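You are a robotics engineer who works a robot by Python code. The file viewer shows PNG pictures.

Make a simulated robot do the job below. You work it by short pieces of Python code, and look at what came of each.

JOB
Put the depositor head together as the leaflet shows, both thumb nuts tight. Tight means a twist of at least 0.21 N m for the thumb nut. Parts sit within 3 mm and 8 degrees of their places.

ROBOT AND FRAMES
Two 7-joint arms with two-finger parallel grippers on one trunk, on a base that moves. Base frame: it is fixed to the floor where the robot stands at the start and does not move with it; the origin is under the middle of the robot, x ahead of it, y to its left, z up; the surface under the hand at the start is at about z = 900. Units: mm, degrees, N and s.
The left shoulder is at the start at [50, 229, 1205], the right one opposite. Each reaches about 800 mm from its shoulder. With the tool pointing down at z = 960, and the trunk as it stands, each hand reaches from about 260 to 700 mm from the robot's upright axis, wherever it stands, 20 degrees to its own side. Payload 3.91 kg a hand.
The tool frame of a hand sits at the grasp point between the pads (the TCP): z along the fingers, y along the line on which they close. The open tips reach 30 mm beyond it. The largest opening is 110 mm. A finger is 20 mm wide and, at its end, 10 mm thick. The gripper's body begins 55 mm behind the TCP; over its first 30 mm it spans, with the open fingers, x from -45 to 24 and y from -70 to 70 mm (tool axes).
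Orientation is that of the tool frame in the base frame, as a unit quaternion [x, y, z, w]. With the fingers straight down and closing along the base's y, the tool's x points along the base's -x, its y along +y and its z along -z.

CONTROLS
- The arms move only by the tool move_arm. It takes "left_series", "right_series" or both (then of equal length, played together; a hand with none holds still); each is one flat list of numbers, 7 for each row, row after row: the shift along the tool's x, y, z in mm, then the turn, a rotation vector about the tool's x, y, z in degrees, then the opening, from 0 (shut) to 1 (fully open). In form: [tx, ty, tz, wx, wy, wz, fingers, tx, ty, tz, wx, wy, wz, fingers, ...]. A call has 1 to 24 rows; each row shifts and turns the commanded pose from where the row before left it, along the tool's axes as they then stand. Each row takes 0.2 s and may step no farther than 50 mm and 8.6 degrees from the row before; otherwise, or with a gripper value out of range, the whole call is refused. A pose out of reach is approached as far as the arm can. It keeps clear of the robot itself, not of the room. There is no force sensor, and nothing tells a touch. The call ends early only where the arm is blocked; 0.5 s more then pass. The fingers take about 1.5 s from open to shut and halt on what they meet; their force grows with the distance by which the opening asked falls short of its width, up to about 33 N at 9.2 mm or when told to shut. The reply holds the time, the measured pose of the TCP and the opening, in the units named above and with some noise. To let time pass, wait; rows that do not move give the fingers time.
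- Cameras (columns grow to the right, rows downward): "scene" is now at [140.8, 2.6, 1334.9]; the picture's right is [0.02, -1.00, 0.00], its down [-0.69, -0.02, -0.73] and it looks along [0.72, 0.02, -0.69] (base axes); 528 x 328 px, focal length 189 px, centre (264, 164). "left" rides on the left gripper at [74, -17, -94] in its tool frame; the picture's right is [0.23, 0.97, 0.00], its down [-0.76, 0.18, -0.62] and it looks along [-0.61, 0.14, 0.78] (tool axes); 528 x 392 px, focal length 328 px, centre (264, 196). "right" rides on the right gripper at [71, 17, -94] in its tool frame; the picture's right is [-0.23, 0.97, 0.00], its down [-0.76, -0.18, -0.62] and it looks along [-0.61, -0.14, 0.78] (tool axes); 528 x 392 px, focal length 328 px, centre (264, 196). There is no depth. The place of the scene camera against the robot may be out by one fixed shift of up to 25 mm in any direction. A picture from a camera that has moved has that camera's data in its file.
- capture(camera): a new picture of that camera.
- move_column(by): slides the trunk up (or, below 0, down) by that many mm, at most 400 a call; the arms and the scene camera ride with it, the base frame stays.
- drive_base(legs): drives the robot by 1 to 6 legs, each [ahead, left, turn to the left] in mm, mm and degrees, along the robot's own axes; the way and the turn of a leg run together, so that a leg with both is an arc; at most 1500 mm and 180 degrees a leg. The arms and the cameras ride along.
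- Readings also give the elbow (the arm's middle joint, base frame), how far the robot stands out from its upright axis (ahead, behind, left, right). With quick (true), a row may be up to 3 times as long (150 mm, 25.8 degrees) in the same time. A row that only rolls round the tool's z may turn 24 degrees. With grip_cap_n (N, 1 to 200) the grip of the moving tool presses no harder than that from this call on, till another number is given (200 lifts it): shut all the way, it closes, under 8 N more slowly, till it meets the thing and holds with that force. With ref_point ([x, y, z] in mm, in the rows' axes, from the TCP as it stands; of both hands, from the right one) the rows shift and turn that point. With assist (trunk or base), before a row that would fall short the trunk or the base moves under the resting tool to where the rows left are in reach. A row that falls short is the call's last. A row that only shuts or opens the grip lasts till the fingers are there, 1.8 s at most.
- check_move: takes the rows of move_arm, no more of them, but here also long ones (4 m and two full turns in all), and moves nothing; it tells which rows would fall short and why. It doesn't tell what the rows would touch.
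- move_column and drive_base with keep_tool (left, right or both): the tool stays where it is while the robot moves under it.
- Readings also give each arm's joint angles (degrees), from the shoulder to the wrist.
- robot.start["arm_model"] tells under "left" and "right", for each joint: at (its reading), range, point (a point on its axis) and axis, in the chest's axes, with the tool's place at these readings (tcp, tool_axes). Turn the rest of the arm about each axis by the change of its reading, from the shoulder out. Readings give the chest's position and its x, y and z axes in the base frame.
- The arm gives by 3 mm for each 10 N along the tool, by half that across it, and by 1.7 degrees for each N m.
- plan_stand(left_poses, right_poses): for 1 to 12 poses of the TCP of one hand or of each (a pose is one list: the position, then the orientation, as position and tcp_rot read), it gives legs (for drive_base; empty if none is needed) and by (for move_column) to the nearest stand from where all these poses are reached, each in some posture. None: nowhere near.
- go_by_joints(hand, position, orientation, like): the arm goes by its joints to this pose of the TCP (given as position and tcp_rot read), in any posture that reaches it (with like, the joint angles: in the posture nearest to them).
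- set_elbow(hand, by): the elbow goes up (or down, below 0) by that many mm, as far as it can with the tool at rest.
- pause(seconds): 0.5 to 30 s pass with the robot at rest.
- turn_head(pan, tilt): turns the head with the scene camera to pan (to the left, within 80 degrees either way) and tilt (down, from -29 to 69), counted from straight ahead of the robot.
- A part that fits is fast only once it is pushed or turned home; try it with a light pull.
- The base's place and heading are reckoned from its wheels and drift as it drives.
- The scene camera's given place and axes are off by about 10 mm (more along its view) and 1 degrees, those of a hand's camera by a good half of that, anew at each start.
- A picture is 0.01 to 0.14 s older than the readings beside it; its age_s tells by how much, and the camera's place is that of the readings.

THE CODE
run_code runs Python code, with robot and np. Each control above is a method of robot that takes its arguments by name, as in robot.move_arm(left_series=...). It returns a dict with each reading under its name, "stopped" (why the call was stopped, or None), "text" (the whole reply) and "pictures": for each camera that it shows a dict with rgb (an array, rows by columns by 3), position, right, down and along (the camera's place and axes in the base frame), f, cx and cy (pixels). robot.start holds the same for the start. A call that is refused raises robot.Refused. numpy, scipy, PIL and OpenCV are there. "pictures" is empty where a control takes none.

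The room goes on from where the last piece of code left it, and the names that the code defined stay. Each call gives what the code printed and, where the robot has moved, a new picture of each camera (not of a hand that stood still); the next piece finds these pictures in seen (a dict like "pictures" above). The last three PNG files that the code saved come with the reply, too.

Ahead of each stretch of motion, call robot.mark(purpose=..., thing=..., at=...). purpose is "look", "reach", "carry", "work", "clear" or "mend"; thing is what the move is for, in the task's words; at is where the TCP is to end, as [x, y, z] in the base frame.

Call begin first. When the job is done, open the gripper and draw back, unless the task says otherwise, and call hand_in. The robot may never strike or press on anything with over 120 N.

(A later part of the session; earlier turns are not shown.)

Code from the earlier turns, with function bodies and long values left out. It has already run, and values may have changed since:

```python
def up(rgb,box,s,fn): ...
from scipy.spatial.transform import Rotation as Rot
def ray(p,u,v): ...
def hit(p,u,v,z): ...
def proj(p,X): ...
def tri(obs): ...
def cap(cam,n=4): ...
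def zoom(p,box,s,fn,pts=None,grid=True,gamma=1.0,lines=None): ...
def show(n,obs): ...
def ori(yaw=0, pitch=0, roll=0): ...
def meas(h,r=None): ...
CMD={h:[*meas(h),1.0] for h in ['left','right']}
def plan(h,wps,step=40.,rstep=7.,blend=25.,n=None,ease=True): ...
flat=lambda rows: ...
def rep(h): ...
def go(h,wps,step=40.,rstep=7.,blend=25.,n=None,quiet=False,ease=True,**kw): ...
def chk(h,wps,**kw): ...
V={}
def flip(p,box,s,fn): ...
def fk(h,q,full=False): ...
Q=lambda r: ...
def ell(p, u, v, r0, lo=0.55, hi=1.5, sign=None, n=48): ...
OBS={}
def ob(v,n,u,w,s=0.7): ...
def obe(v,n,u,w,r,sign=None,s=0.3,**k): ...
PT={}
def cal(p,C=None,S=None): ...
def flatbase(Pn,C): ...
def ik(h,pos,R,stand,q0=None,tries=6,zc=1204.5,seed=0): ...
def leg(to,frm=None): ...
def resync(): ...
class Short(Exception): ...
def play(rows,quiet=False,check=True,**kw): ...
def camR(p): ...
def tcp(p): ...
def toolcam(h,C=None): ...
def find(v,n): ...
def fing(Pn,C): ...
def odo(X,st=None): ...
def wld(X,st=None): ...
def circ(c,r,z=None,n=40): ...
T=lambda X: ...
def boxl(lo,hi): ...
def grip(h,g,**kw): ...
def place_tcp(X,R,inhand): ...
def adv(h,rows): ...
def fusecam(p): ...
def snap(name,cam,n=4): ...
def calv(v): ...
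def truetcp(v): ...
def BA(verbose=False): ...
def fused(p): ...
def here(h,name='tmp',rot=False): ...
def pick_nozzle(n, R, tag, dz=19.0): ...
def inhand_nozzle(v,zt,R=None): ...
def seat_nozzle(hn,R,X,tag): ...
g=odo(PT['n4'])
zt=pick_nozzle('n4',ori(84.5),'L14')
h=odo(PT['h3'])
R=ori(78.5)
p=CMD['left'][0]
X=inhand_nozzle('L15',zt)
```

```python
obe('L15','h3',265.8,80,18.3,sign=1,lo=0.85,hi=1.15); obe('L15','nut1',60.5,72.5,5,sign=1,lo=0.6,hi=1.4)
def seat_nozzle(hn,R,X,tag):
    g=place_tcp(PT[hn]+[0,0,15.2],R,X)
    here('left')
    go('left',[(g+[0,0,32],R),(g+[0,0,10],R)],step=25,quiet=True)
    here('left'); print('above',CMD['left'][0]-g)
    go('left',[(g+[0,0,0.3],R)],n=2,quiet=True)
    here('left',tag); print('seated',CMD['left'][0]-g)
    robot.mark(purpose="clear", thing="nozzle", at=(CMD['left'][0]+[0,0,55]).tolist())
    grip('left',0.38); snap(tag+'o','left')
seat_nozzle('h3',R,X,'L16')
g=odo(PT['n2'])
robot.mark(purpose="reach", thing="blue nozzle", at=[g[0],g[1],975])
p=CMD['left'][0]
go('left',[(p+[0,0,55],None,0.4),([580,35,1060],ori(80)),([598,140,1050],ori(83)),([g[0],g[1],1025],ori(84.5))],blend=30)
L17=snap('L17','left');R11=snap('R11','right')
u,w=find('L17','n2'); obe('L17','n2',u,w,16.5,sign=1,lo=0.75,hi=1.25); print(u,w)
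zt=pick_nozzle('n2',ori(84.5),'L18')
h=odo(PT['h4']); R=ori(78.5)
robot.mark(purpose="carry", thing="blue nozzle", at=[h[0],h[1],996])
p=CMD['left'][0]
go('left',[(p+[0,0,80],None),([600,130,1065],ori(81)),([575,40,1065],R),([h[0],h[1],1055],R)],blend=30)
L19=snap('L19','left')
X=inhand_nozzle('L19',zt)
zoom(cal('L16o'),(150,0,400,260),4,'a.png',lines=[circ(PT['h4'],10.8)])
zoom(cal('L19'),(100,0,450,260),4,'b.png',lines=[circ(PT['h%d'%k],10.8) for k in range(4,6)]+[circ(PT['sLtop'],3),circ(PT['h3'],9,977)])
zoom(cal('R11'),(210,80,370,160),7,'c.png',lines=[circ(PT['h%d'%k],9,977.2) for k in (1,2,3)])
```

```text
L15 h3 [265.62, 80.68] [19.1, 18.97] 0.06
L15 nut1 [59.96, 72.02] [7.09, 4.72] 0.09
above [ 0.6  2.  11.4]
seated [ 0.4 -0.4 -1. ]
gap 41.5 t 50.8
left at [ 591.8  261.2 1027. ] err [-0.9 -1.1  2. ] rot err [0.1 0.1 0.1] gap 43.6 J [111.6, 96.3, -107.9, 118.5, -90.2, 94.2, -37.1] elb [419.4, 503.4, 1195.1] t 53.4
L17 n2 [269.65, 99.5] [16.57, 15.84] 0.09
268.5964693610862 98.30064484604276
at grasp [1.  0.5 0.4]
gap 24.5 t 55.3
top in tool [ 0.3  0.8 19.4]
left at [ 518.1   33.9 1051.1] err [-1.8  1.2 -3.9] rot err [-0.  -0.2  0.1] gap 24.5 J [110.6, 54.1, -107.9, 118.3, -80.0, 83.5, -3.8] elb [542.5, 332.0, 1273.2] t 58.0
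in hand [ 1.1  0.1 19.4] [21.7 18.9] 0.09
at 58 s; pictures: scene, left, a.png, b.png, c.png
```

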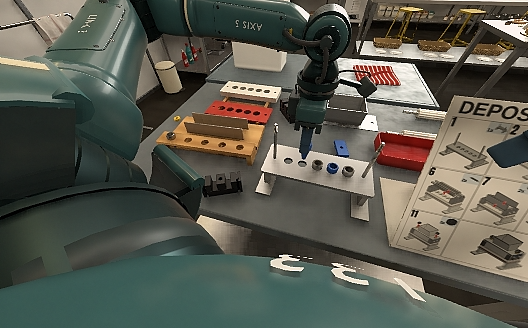

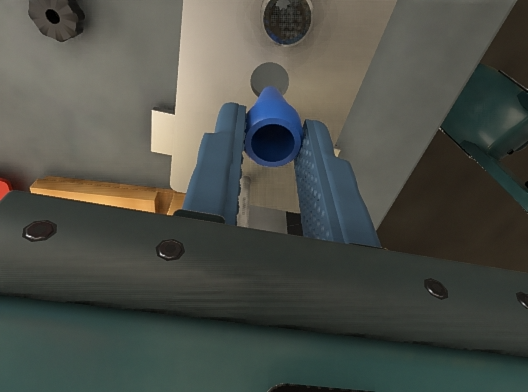

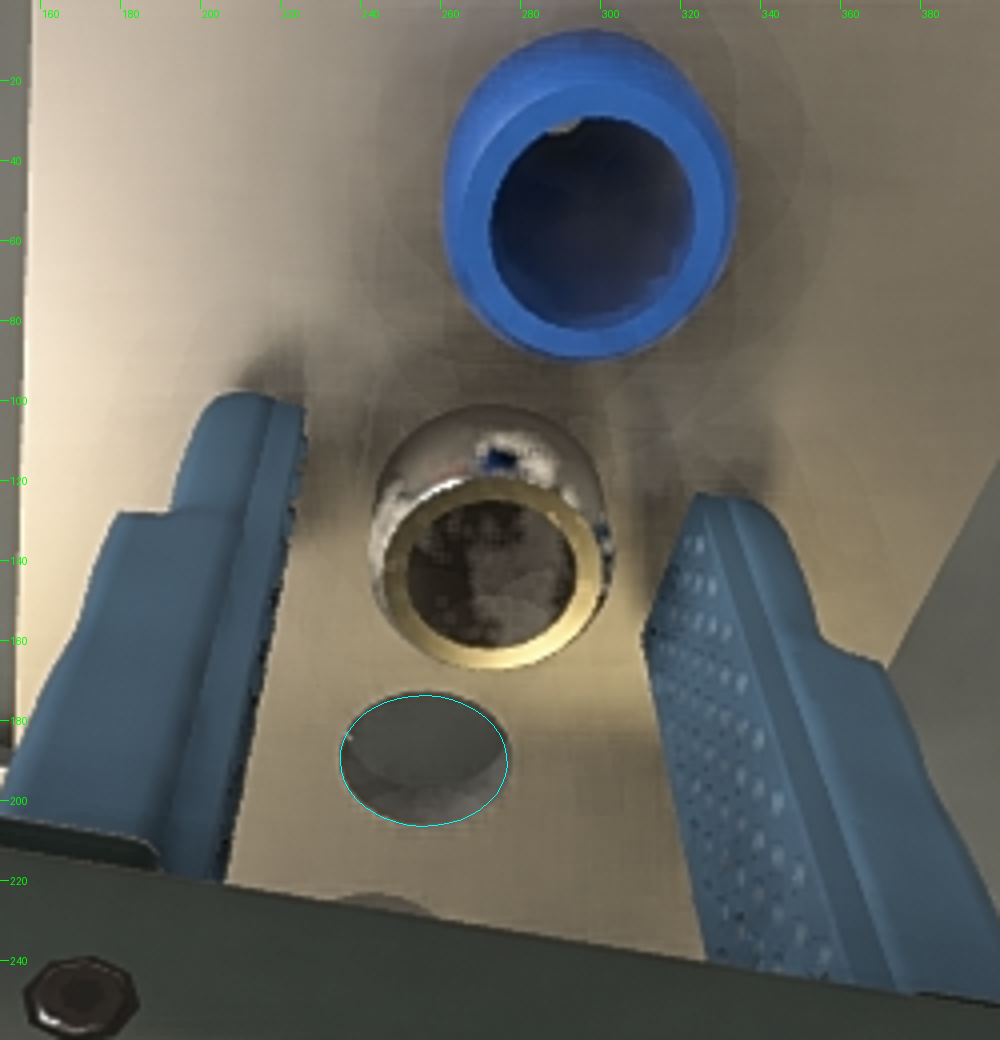

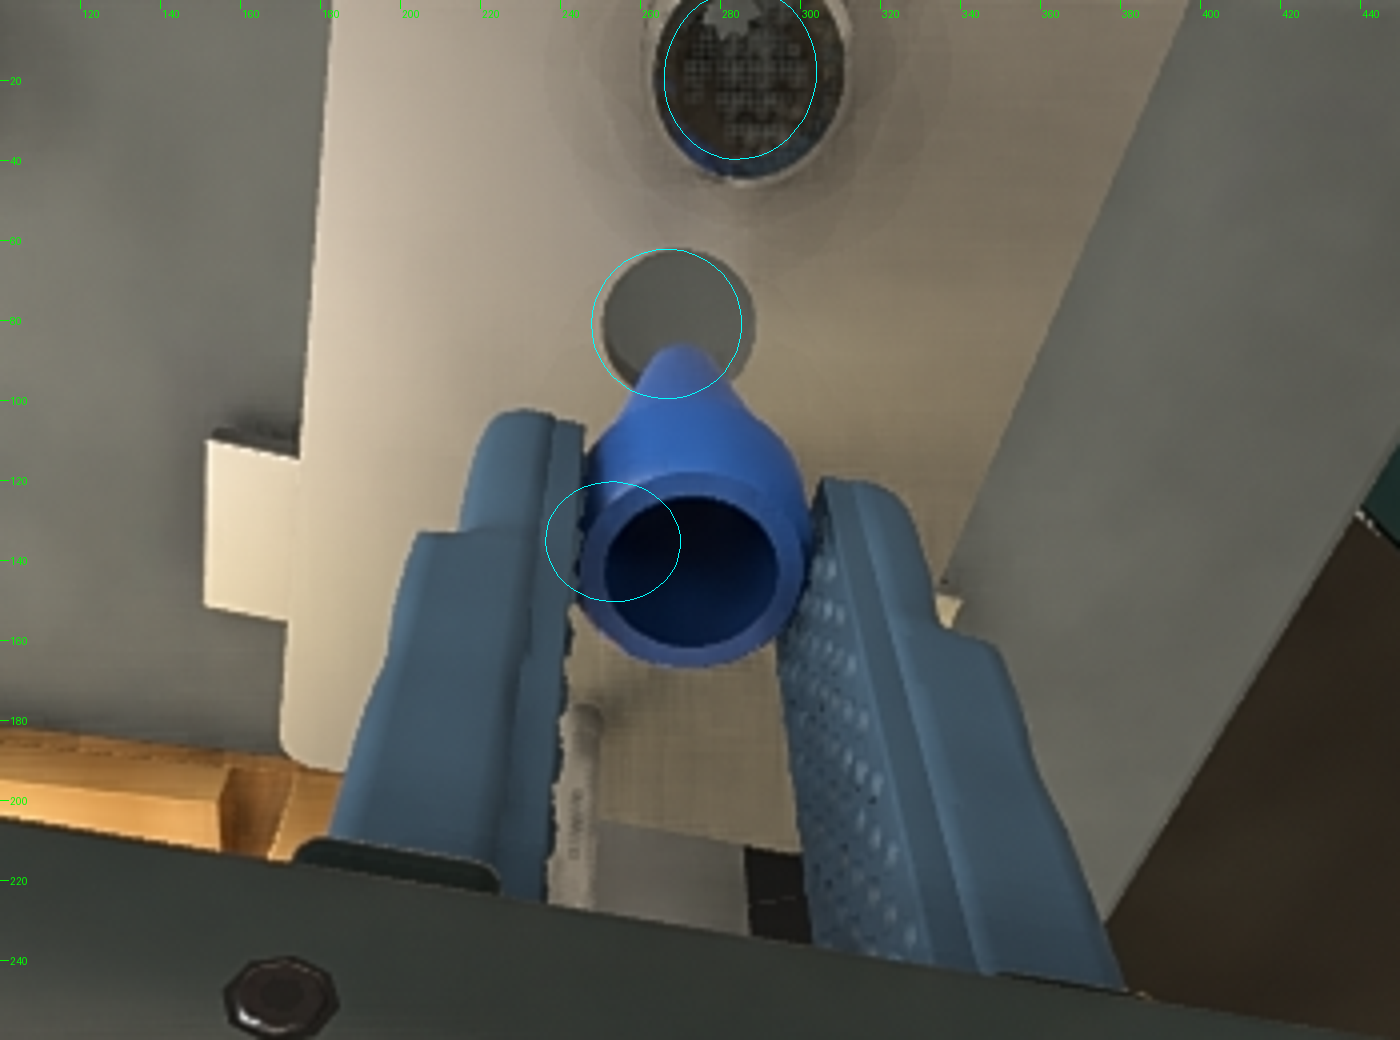

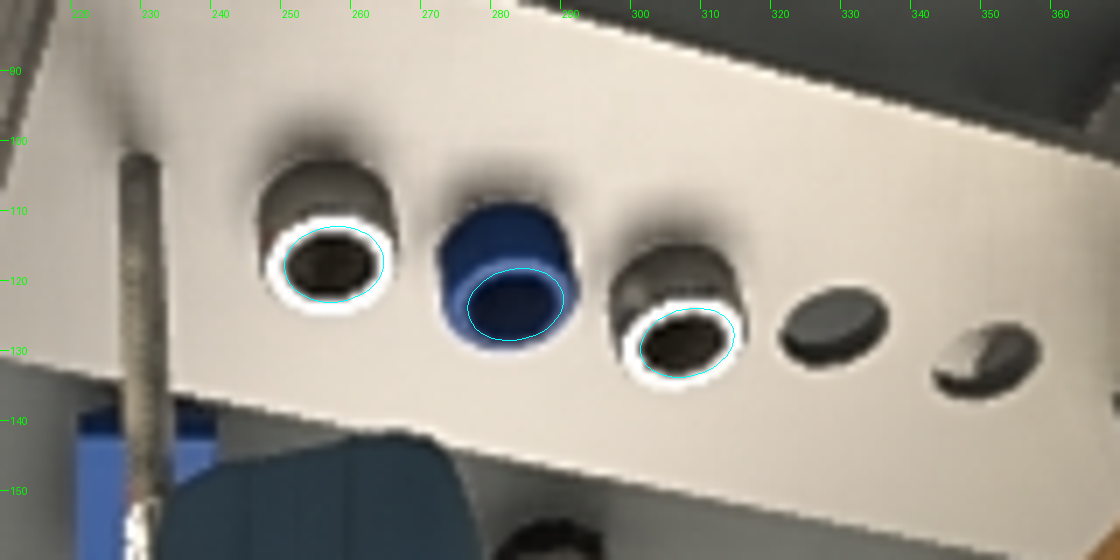

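```python
obe('L19','h4',269.5,80.5,18.5,sign=1,lo=0.85,hi=1.15); obe('L19','nut1',52.5,17,6,sign=1,lo=0.6,hi=1.4); obe('L16o','h4',256,189.5,19,sign=1,lo=0.75,hi=1.25)
ob('L19','fLf',151.8,110); ob('L15','fLf',149.5,147.3); ob('L11','fLf',150,177.8); ob('L6','fLf',152,206.8)
BA(['h1','h4','h5','nut1'])
seat_nozzle('h4',R,X,'L20')
Rn=ori(84.5,12); g=place_tcp(PT['n5'],Rn,[-1.2,0,19.2])
robot.mark(purpose="reach", thing="steel nozzle", at=g.tolist())
p=CMD['left'][0]
go('left',[(p+[0,0,55],None,0.4),([590,50,1060],ori(80)),([605,160,1050],ori(83,4)),(g+[0,0,50],Rn)],blend=30)
L21=snap('L21','left');R12=snap('R12','right')
u,w=find('L21','n5'); obe('L21','n5',u,w,16.5,sign=1,lo=0.75,hi=1.25); print(u,w)
zoom(cal('L21'),(100,0,450,260),4,'b.png',lines=[circ(PT['n5'],9)])
zoom(cal('R12'),(210,80,370,160),7,'c.png',lines=[circ(PT['h%d'%k],9,977.2) for k in (1,2,3,4)])
```

```text
L19 h4 [269.78, 81.59] [19.39, 19.21] 0.09
L19 nut1 [52.71, 16.57] [8.56, 5.6] 0.08
L16o h4 [256.58, 189.57] [21.62, 16.81] 0.09
left [-3.82  8.52  1.68 -0.61  0.22  0.1 ] +- [0.29 0.33 0.56 0.09 0.08 0.07]
right [  0.19  -2.61 -14.39   0.2    0.68   0.4 ] +- [0.35 0.45 0.64 0.11 0.08 0.08]
stand 1 [-0.14  1.67  0.48] +- [0.55 0.53 0.07]
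rms 0.308 bad: []
h1 [498.1 -71.5 962. ] +- [0.5 0.5 0.6]
h4 [519.   34.3 962. ] +- [0.6 0.5 0.6]
h5 [526.   69.5 962. ] +- [0.6 0.5 0.6]
nut1 [658.5  14.9 914.2] +- [0.7 0.6 0.9]
above [ 1.9  0.4 11.2]
seated [ 0.4 -0.3 -0.4]
gap 41.1 t 60.3
left at [ 612.3  421.8 1023.8] err [ 1.7 -0.1  0.5] rot err [ 0.  -0.2 -0.2] gap 43.4 J [109.9, 110.8, -103.2, 109.6, -105.6, 103.0, -62.6] elb [352.3, 535.4, 1170.6] t 63.6
L21 n5 [274.99, 83.44] [17.36, 15.58] 0.1
277.8461364065306 80.9871151119775
at 64 s; pictures: scene, left, b.png, c.png
```

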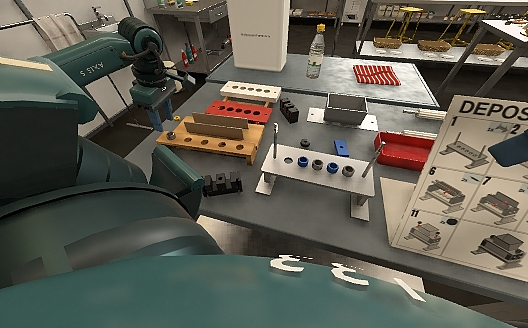

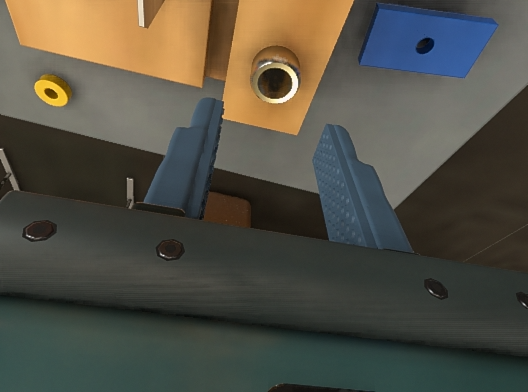

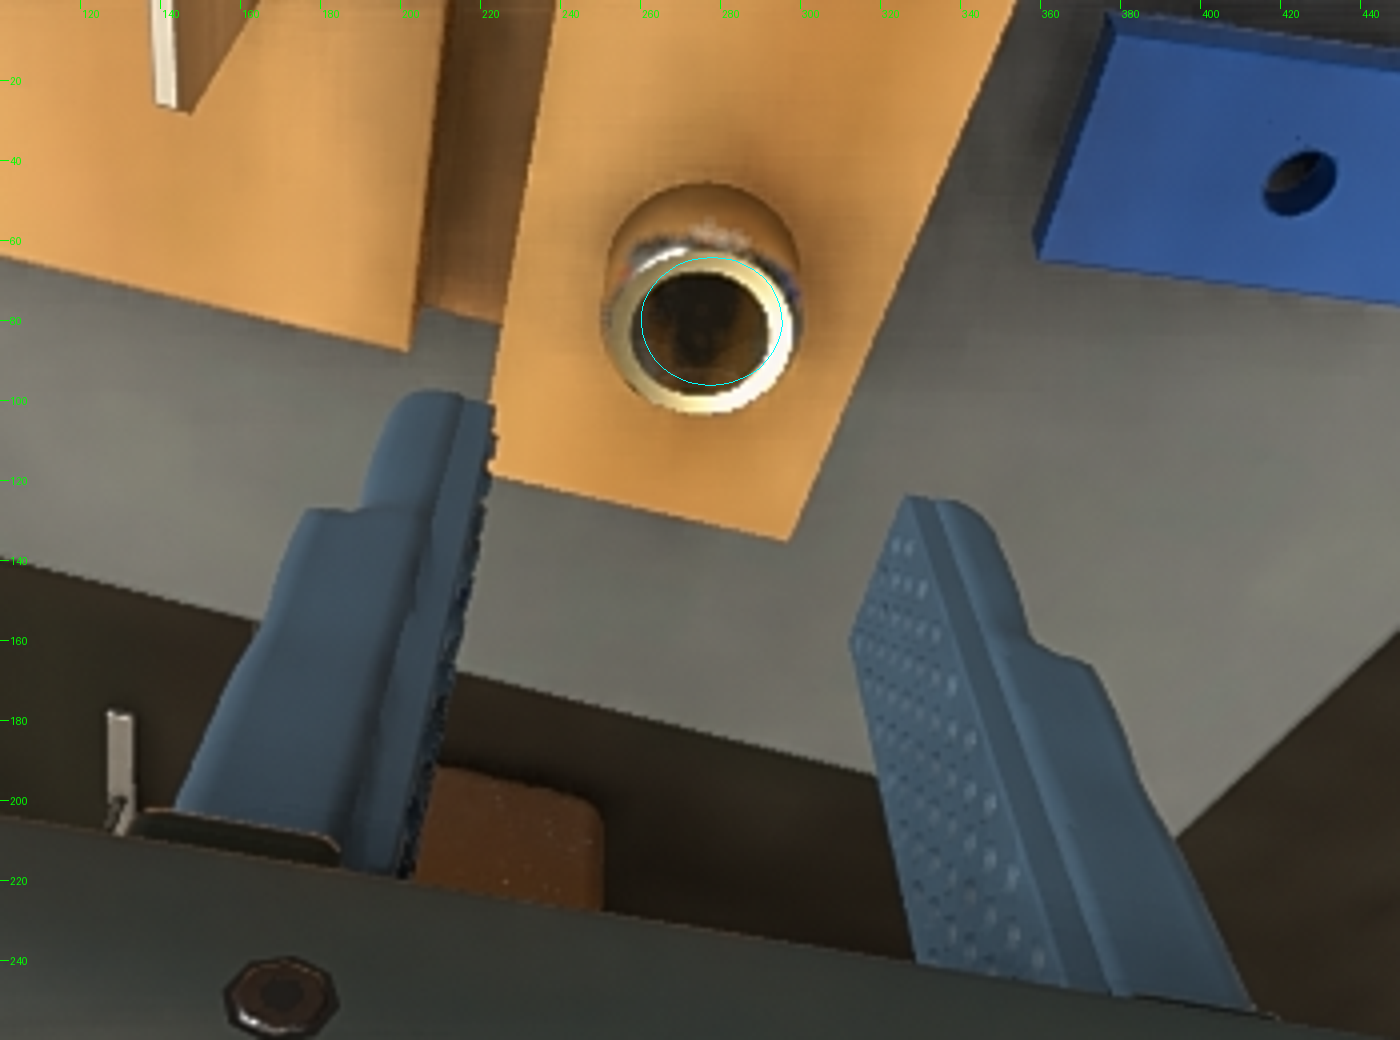

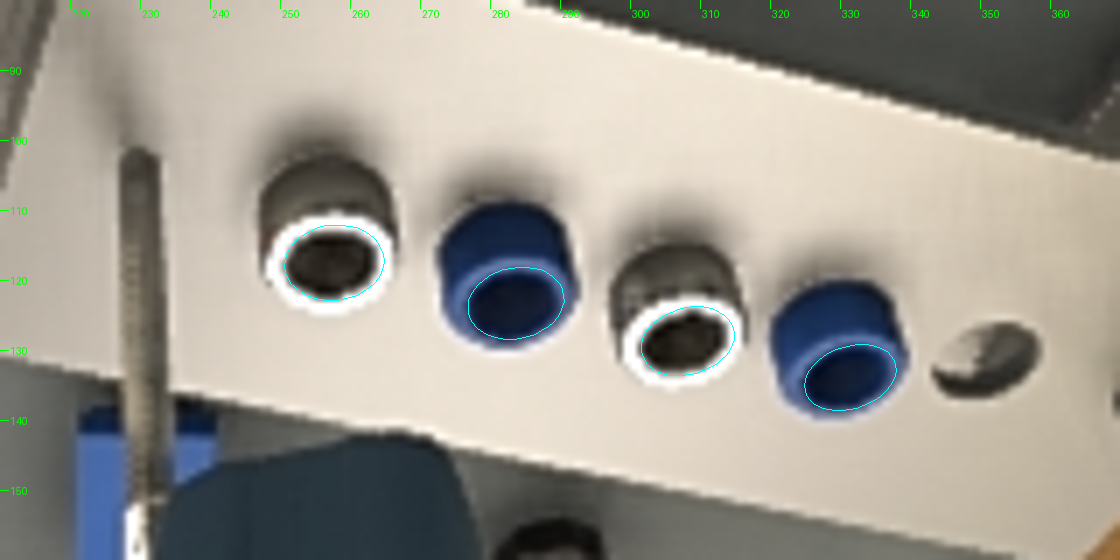

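```python
obe('L21','cap1',425,45.6,8.3,sign=1,lo=0.6,hi=1.4); obe('L21','yel1',51,93,5.5,sign=1,lo=0.6,hi=1.4); ob('L21','rkB',297,135.5); ob('L21','sp1L',141.3,26.5)
BA(['n5','yel1','cap1'])
here('left'); g=place_tcp(PT['n5'],Rn,[-1.2,0,19.4])
go('left',[(g+[0,0,20],Rn),(g+[0,0,-0.5],Rn)],step=25,quiet=True)
here('left','L22'); print('at grasp',CMD['left'][0]-g)
grip('left',0.0); p=snap('L22g','left'); a,Rr=fused(p); zt=Rr.inv().apply(odo(PT['n5'])-a); print(zt)
R=ori(78.5,12); g=place_tcp(PT['h5']+[0,0,15.2],R,[zt[0],0,zt[2]])
robot.mark(purpose="carry", thing="steel nozzle", at=g.tolist())
p=CMD['left'][0]
go('left',[(p+[0,0,80],None),([608,130,1065],ori(81,12)),([590,45,1065],R),(g+[0,0,58],R)],blend=25)
L23=snap('L23','left');R13=snap('R13','right')
X=inhand_nozzle('L23',zt)
zoom(cal('L23'),(100,0,450,260),4,'b.png',lines=[circ(PT['h5'],10.8),circ(PT['sLtop'],4,962)])
zoom(cal('R13'),(270,100,430,260),7,'c.png')
```

```text
L21 cap1 [425.07, 45.96] [10.06, 6.95] 0.07
L21 yel1 [51.1, 93.63] [7.6, 4.13] 0.1
left [-3.77  8.4   1.26 -0.66  0.19  0.12] +- [0.28 0.32 0.54 0.08 0.08 0.07]
right [  0.24  -2.66 -14.54   0.18   0.66   0.41] +- [0.35 0.44 0.63 0.11 0.08 0.08]
stand 1 [-0.07  1.71  0.47] +- [0.54 0.52 0.07]
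rms 0.313 bad: [(('R4', 'sLtop'), [1.6, 0.9])]
n5 [607.9 430.  954.7] +- [0.8 1.  1.2]
yel1 [764.  495.5 904.7] +- [1.4 1.6 1.7]
cap1 [524.4 415.7 917. ] +- [0.8 0.7 0.9]
at grasp [-1.5 -0.6  3.1]
gap 24.8 t 65.4
[-1.5 -1.8 23.5]
left at [ 525.5   61.7 1056. ] err [-0.1  0.3 -2.1] rot err [0.2 0.1 0. ] gap 24.8 J [103.8, 52.9, -99.5, 116.9, -82.4, 99.8, -2.6] elb [545.5, 324.7, 1247.4] t 68.9
in hand [-1.4  0.5 23.5] [22.4 19.4] 0.19
at 69 s; pictures: scene, left, b.png, c.png
```

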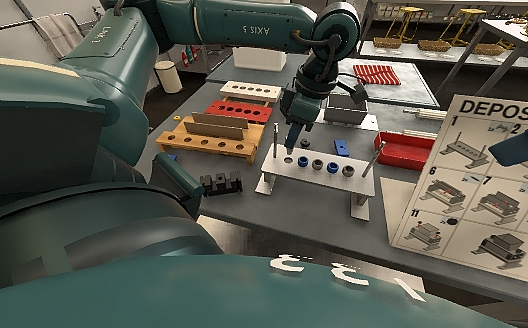

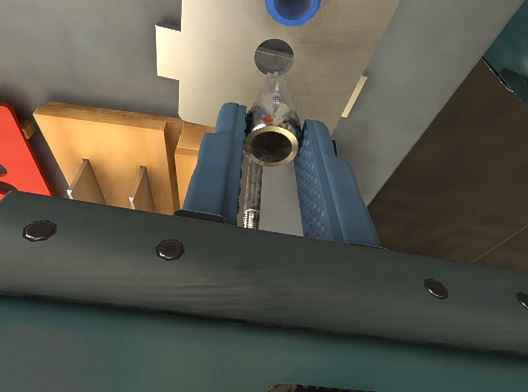

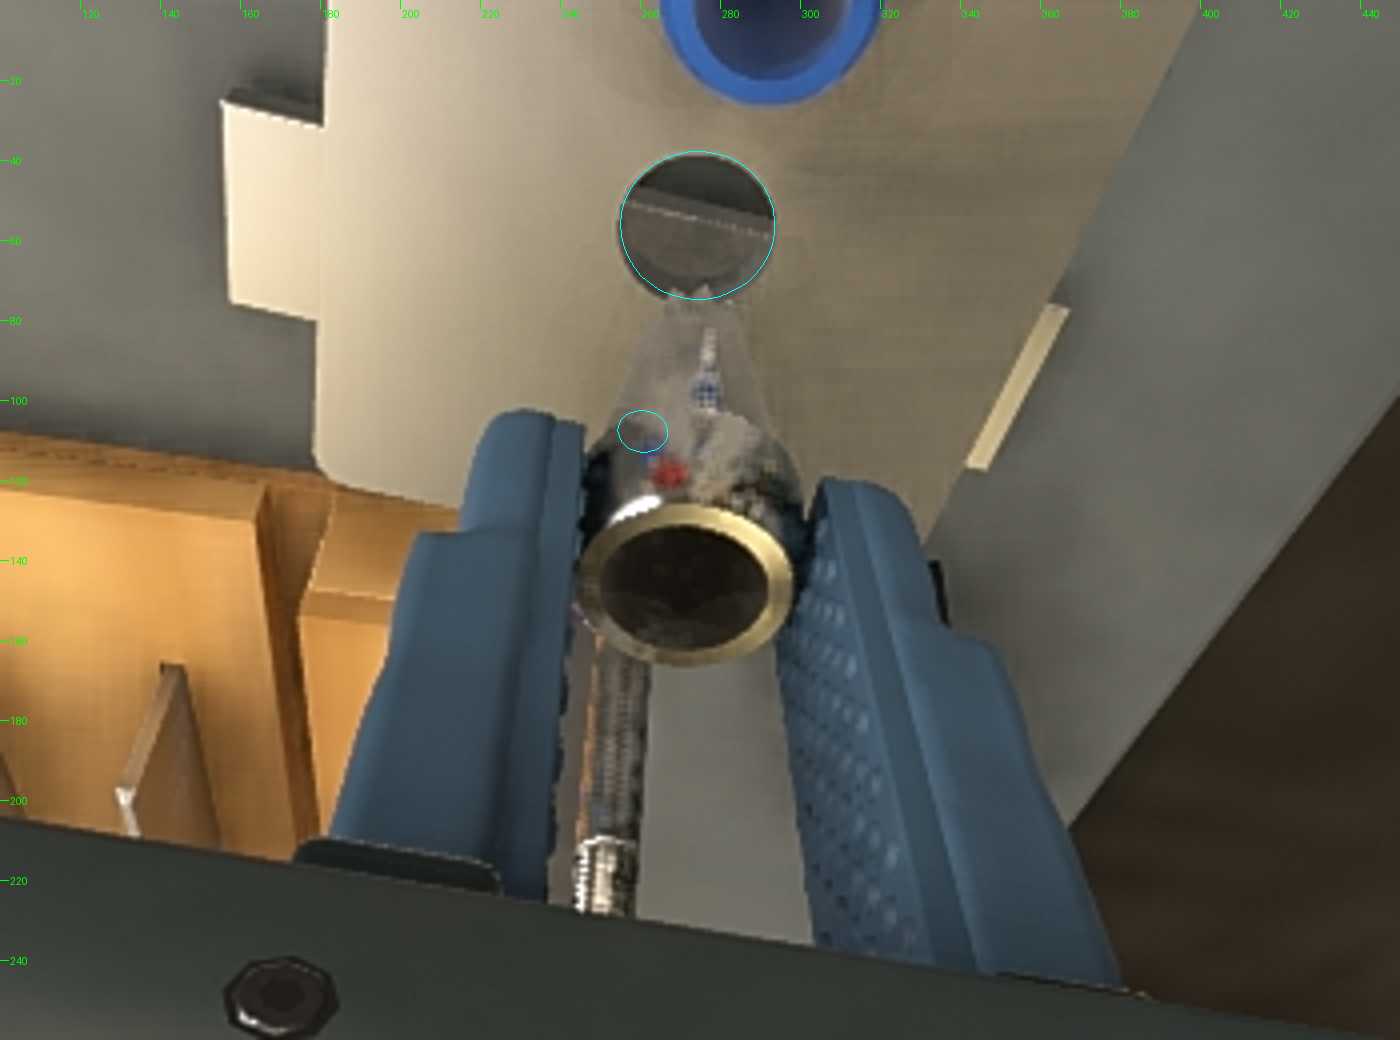

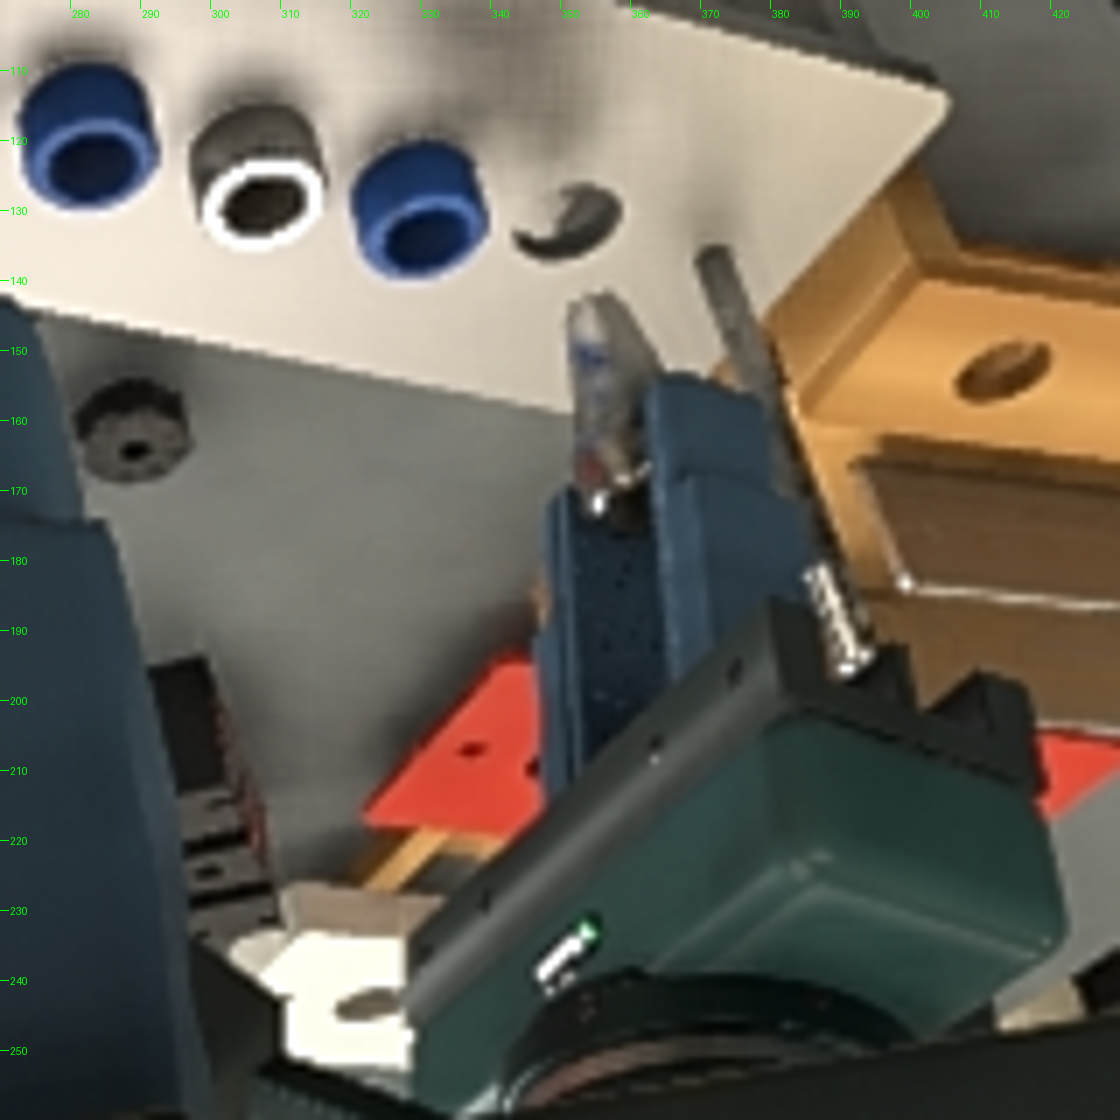

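```python
obe('L23','h5',274,57,18.8,sign=1,lo=0.85,hi=1.15); ob('L23','fLf',155.5,25.3)
c,ax,e=ell(V['L23'],271,146.8,18.5,0.8,1.18,1); print(c,ax,e)
X=hit(toolcam('left'),271,146.8,22.5); print(X)
g=place_tcp(PT['h5']+[0,0,15.2],R,X); print('stud top in tool',R.inv().apply(odo(PT['sLtop'])-g))
seat_nozzle('h5',R,X,'L24')
zoom(cal('L24o'),(100,0,450,260),4,'b.png',lines=[circ(PT['h5'],9,977.2),circ(PT['h4'],9,977.2)])
zoom(cal('L23'),(0,80,200,230),6,'a.png')
zoom(V['S4'],(190,70,300,130),10,'c.png')
```

```text
L23 h5 [274.21, 57.66] [19.83, 18.87] 0.09
[271. 147.] [21.  15.7] 0.09354757276477907
[-2.6  0.3 22.5]
stud top in tool [-55.8   0.2 -58.1]
above [-0.2  0.5  7.6]
seated [-0.   0.4  0.8]
gap 41.5 t 71.5
at 72 s; pictures: scene, left, b.png, a.png, c.png
```

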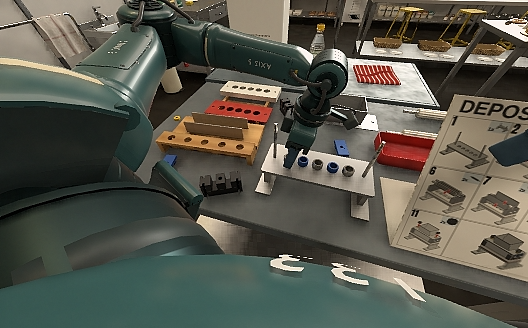

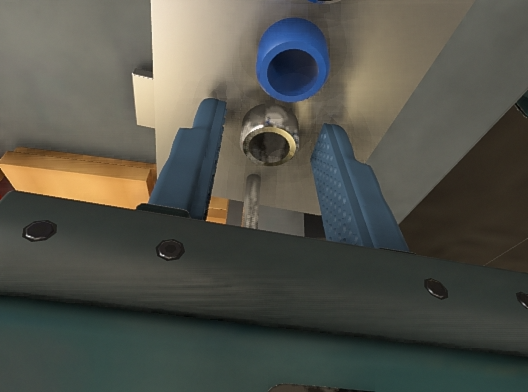

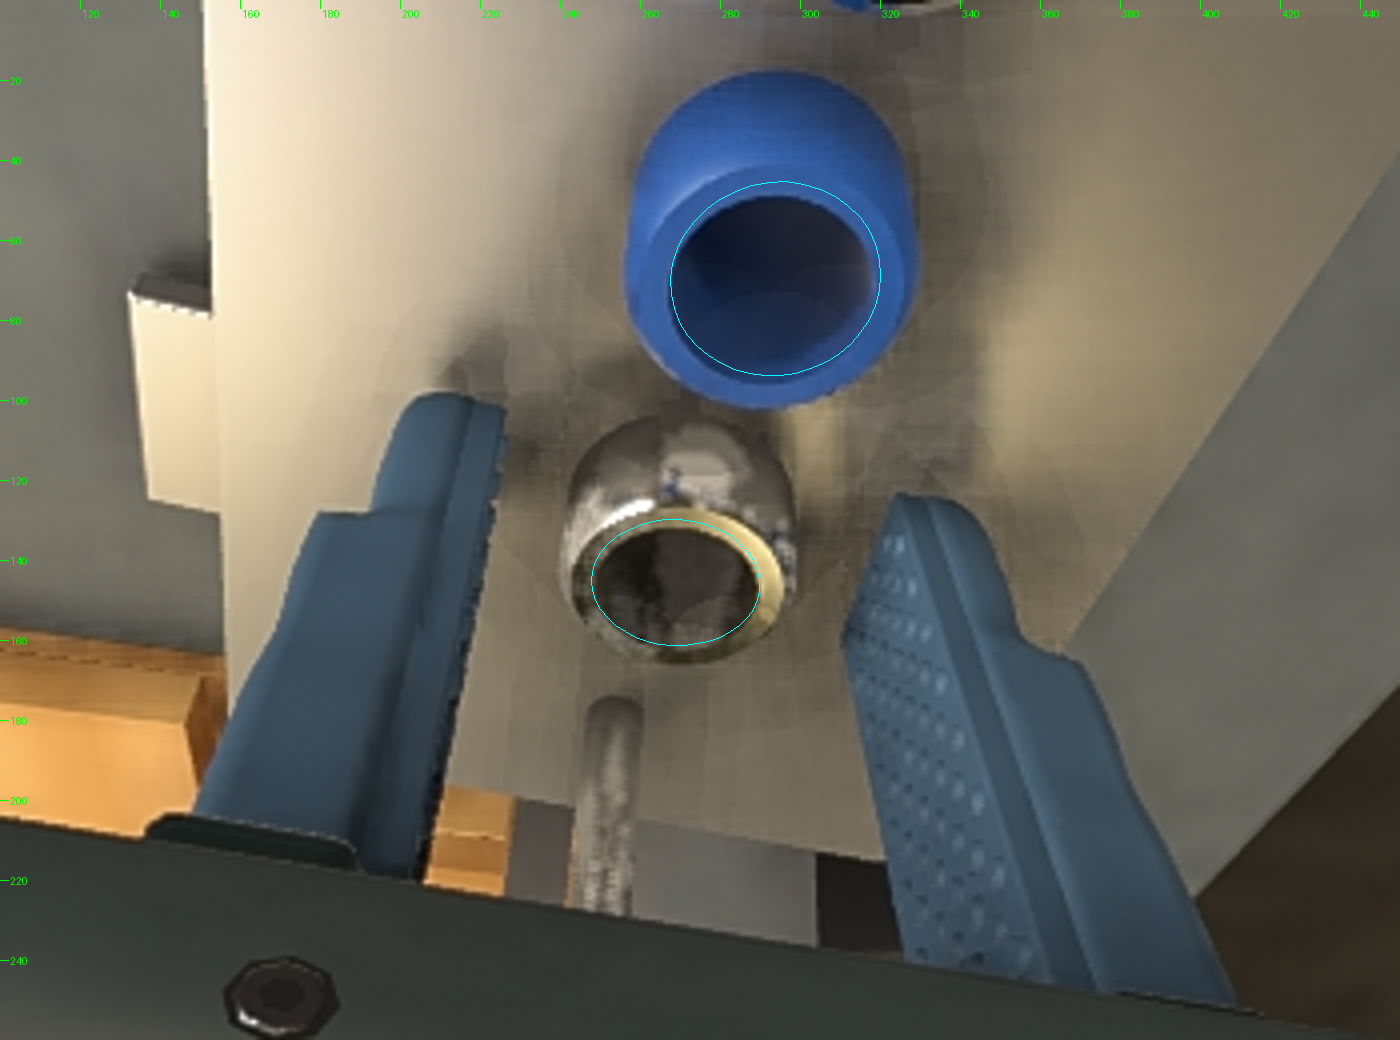

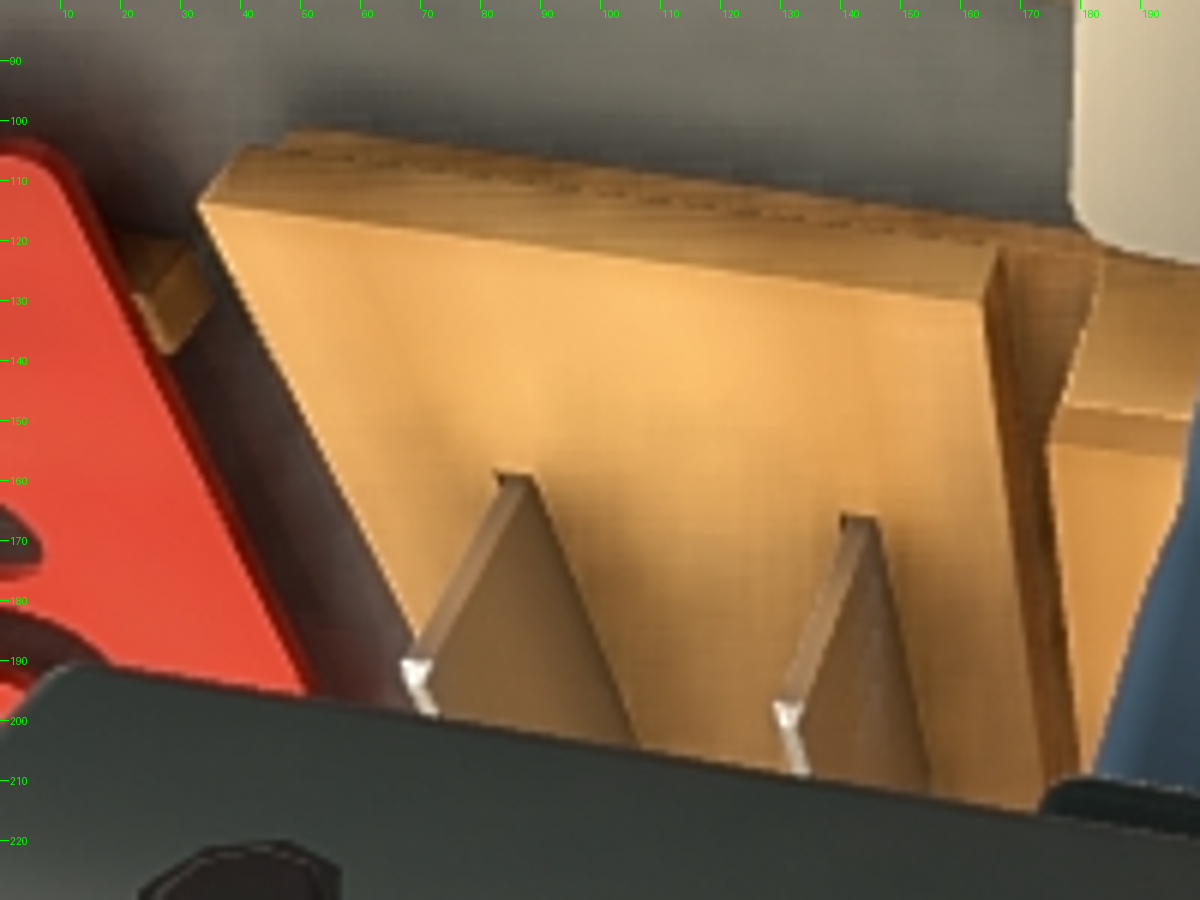

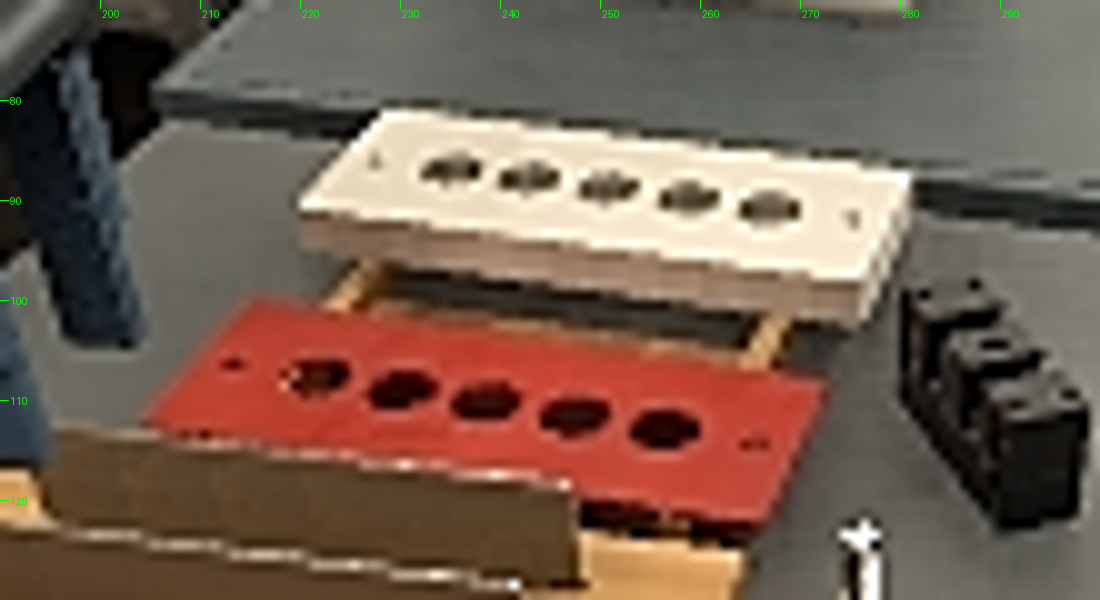

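```python
p=CMD['left'][0]
robot.mark(purpose="reach", thing="red gasket", at=[812,258,942])
go('left',[(p+[0,-4,58],None,0.45),([640,70,1075],ori(80,6),0.8),([800,185,1070],ori(83,0),1.0)],blend=35)
L25=snap('L25','left');R14=snap('R14','right')
zoom(cal('L25'),(0,0,528,260),3,'a.png')
zoom(cal('R14'),(190,50,420,200),6,'c.png',lines=[circ(PT['h%d'%k],9,977.2) for k in (1,2,3,4,5)])
```

```text
left at [ 798.8  184.3 1070.1] err [-1.2 -0.7  0.1] rot err [ 0.  -0.  -0.2] gap 107.9 J [100.4, 56.4, -97.5, 55.9, -86.1, 94.3, -62.1] elb [543.0, 339.0, 1236.4] t 74.1
at 74 s; pictures: scene, left, a.png, c.png
```

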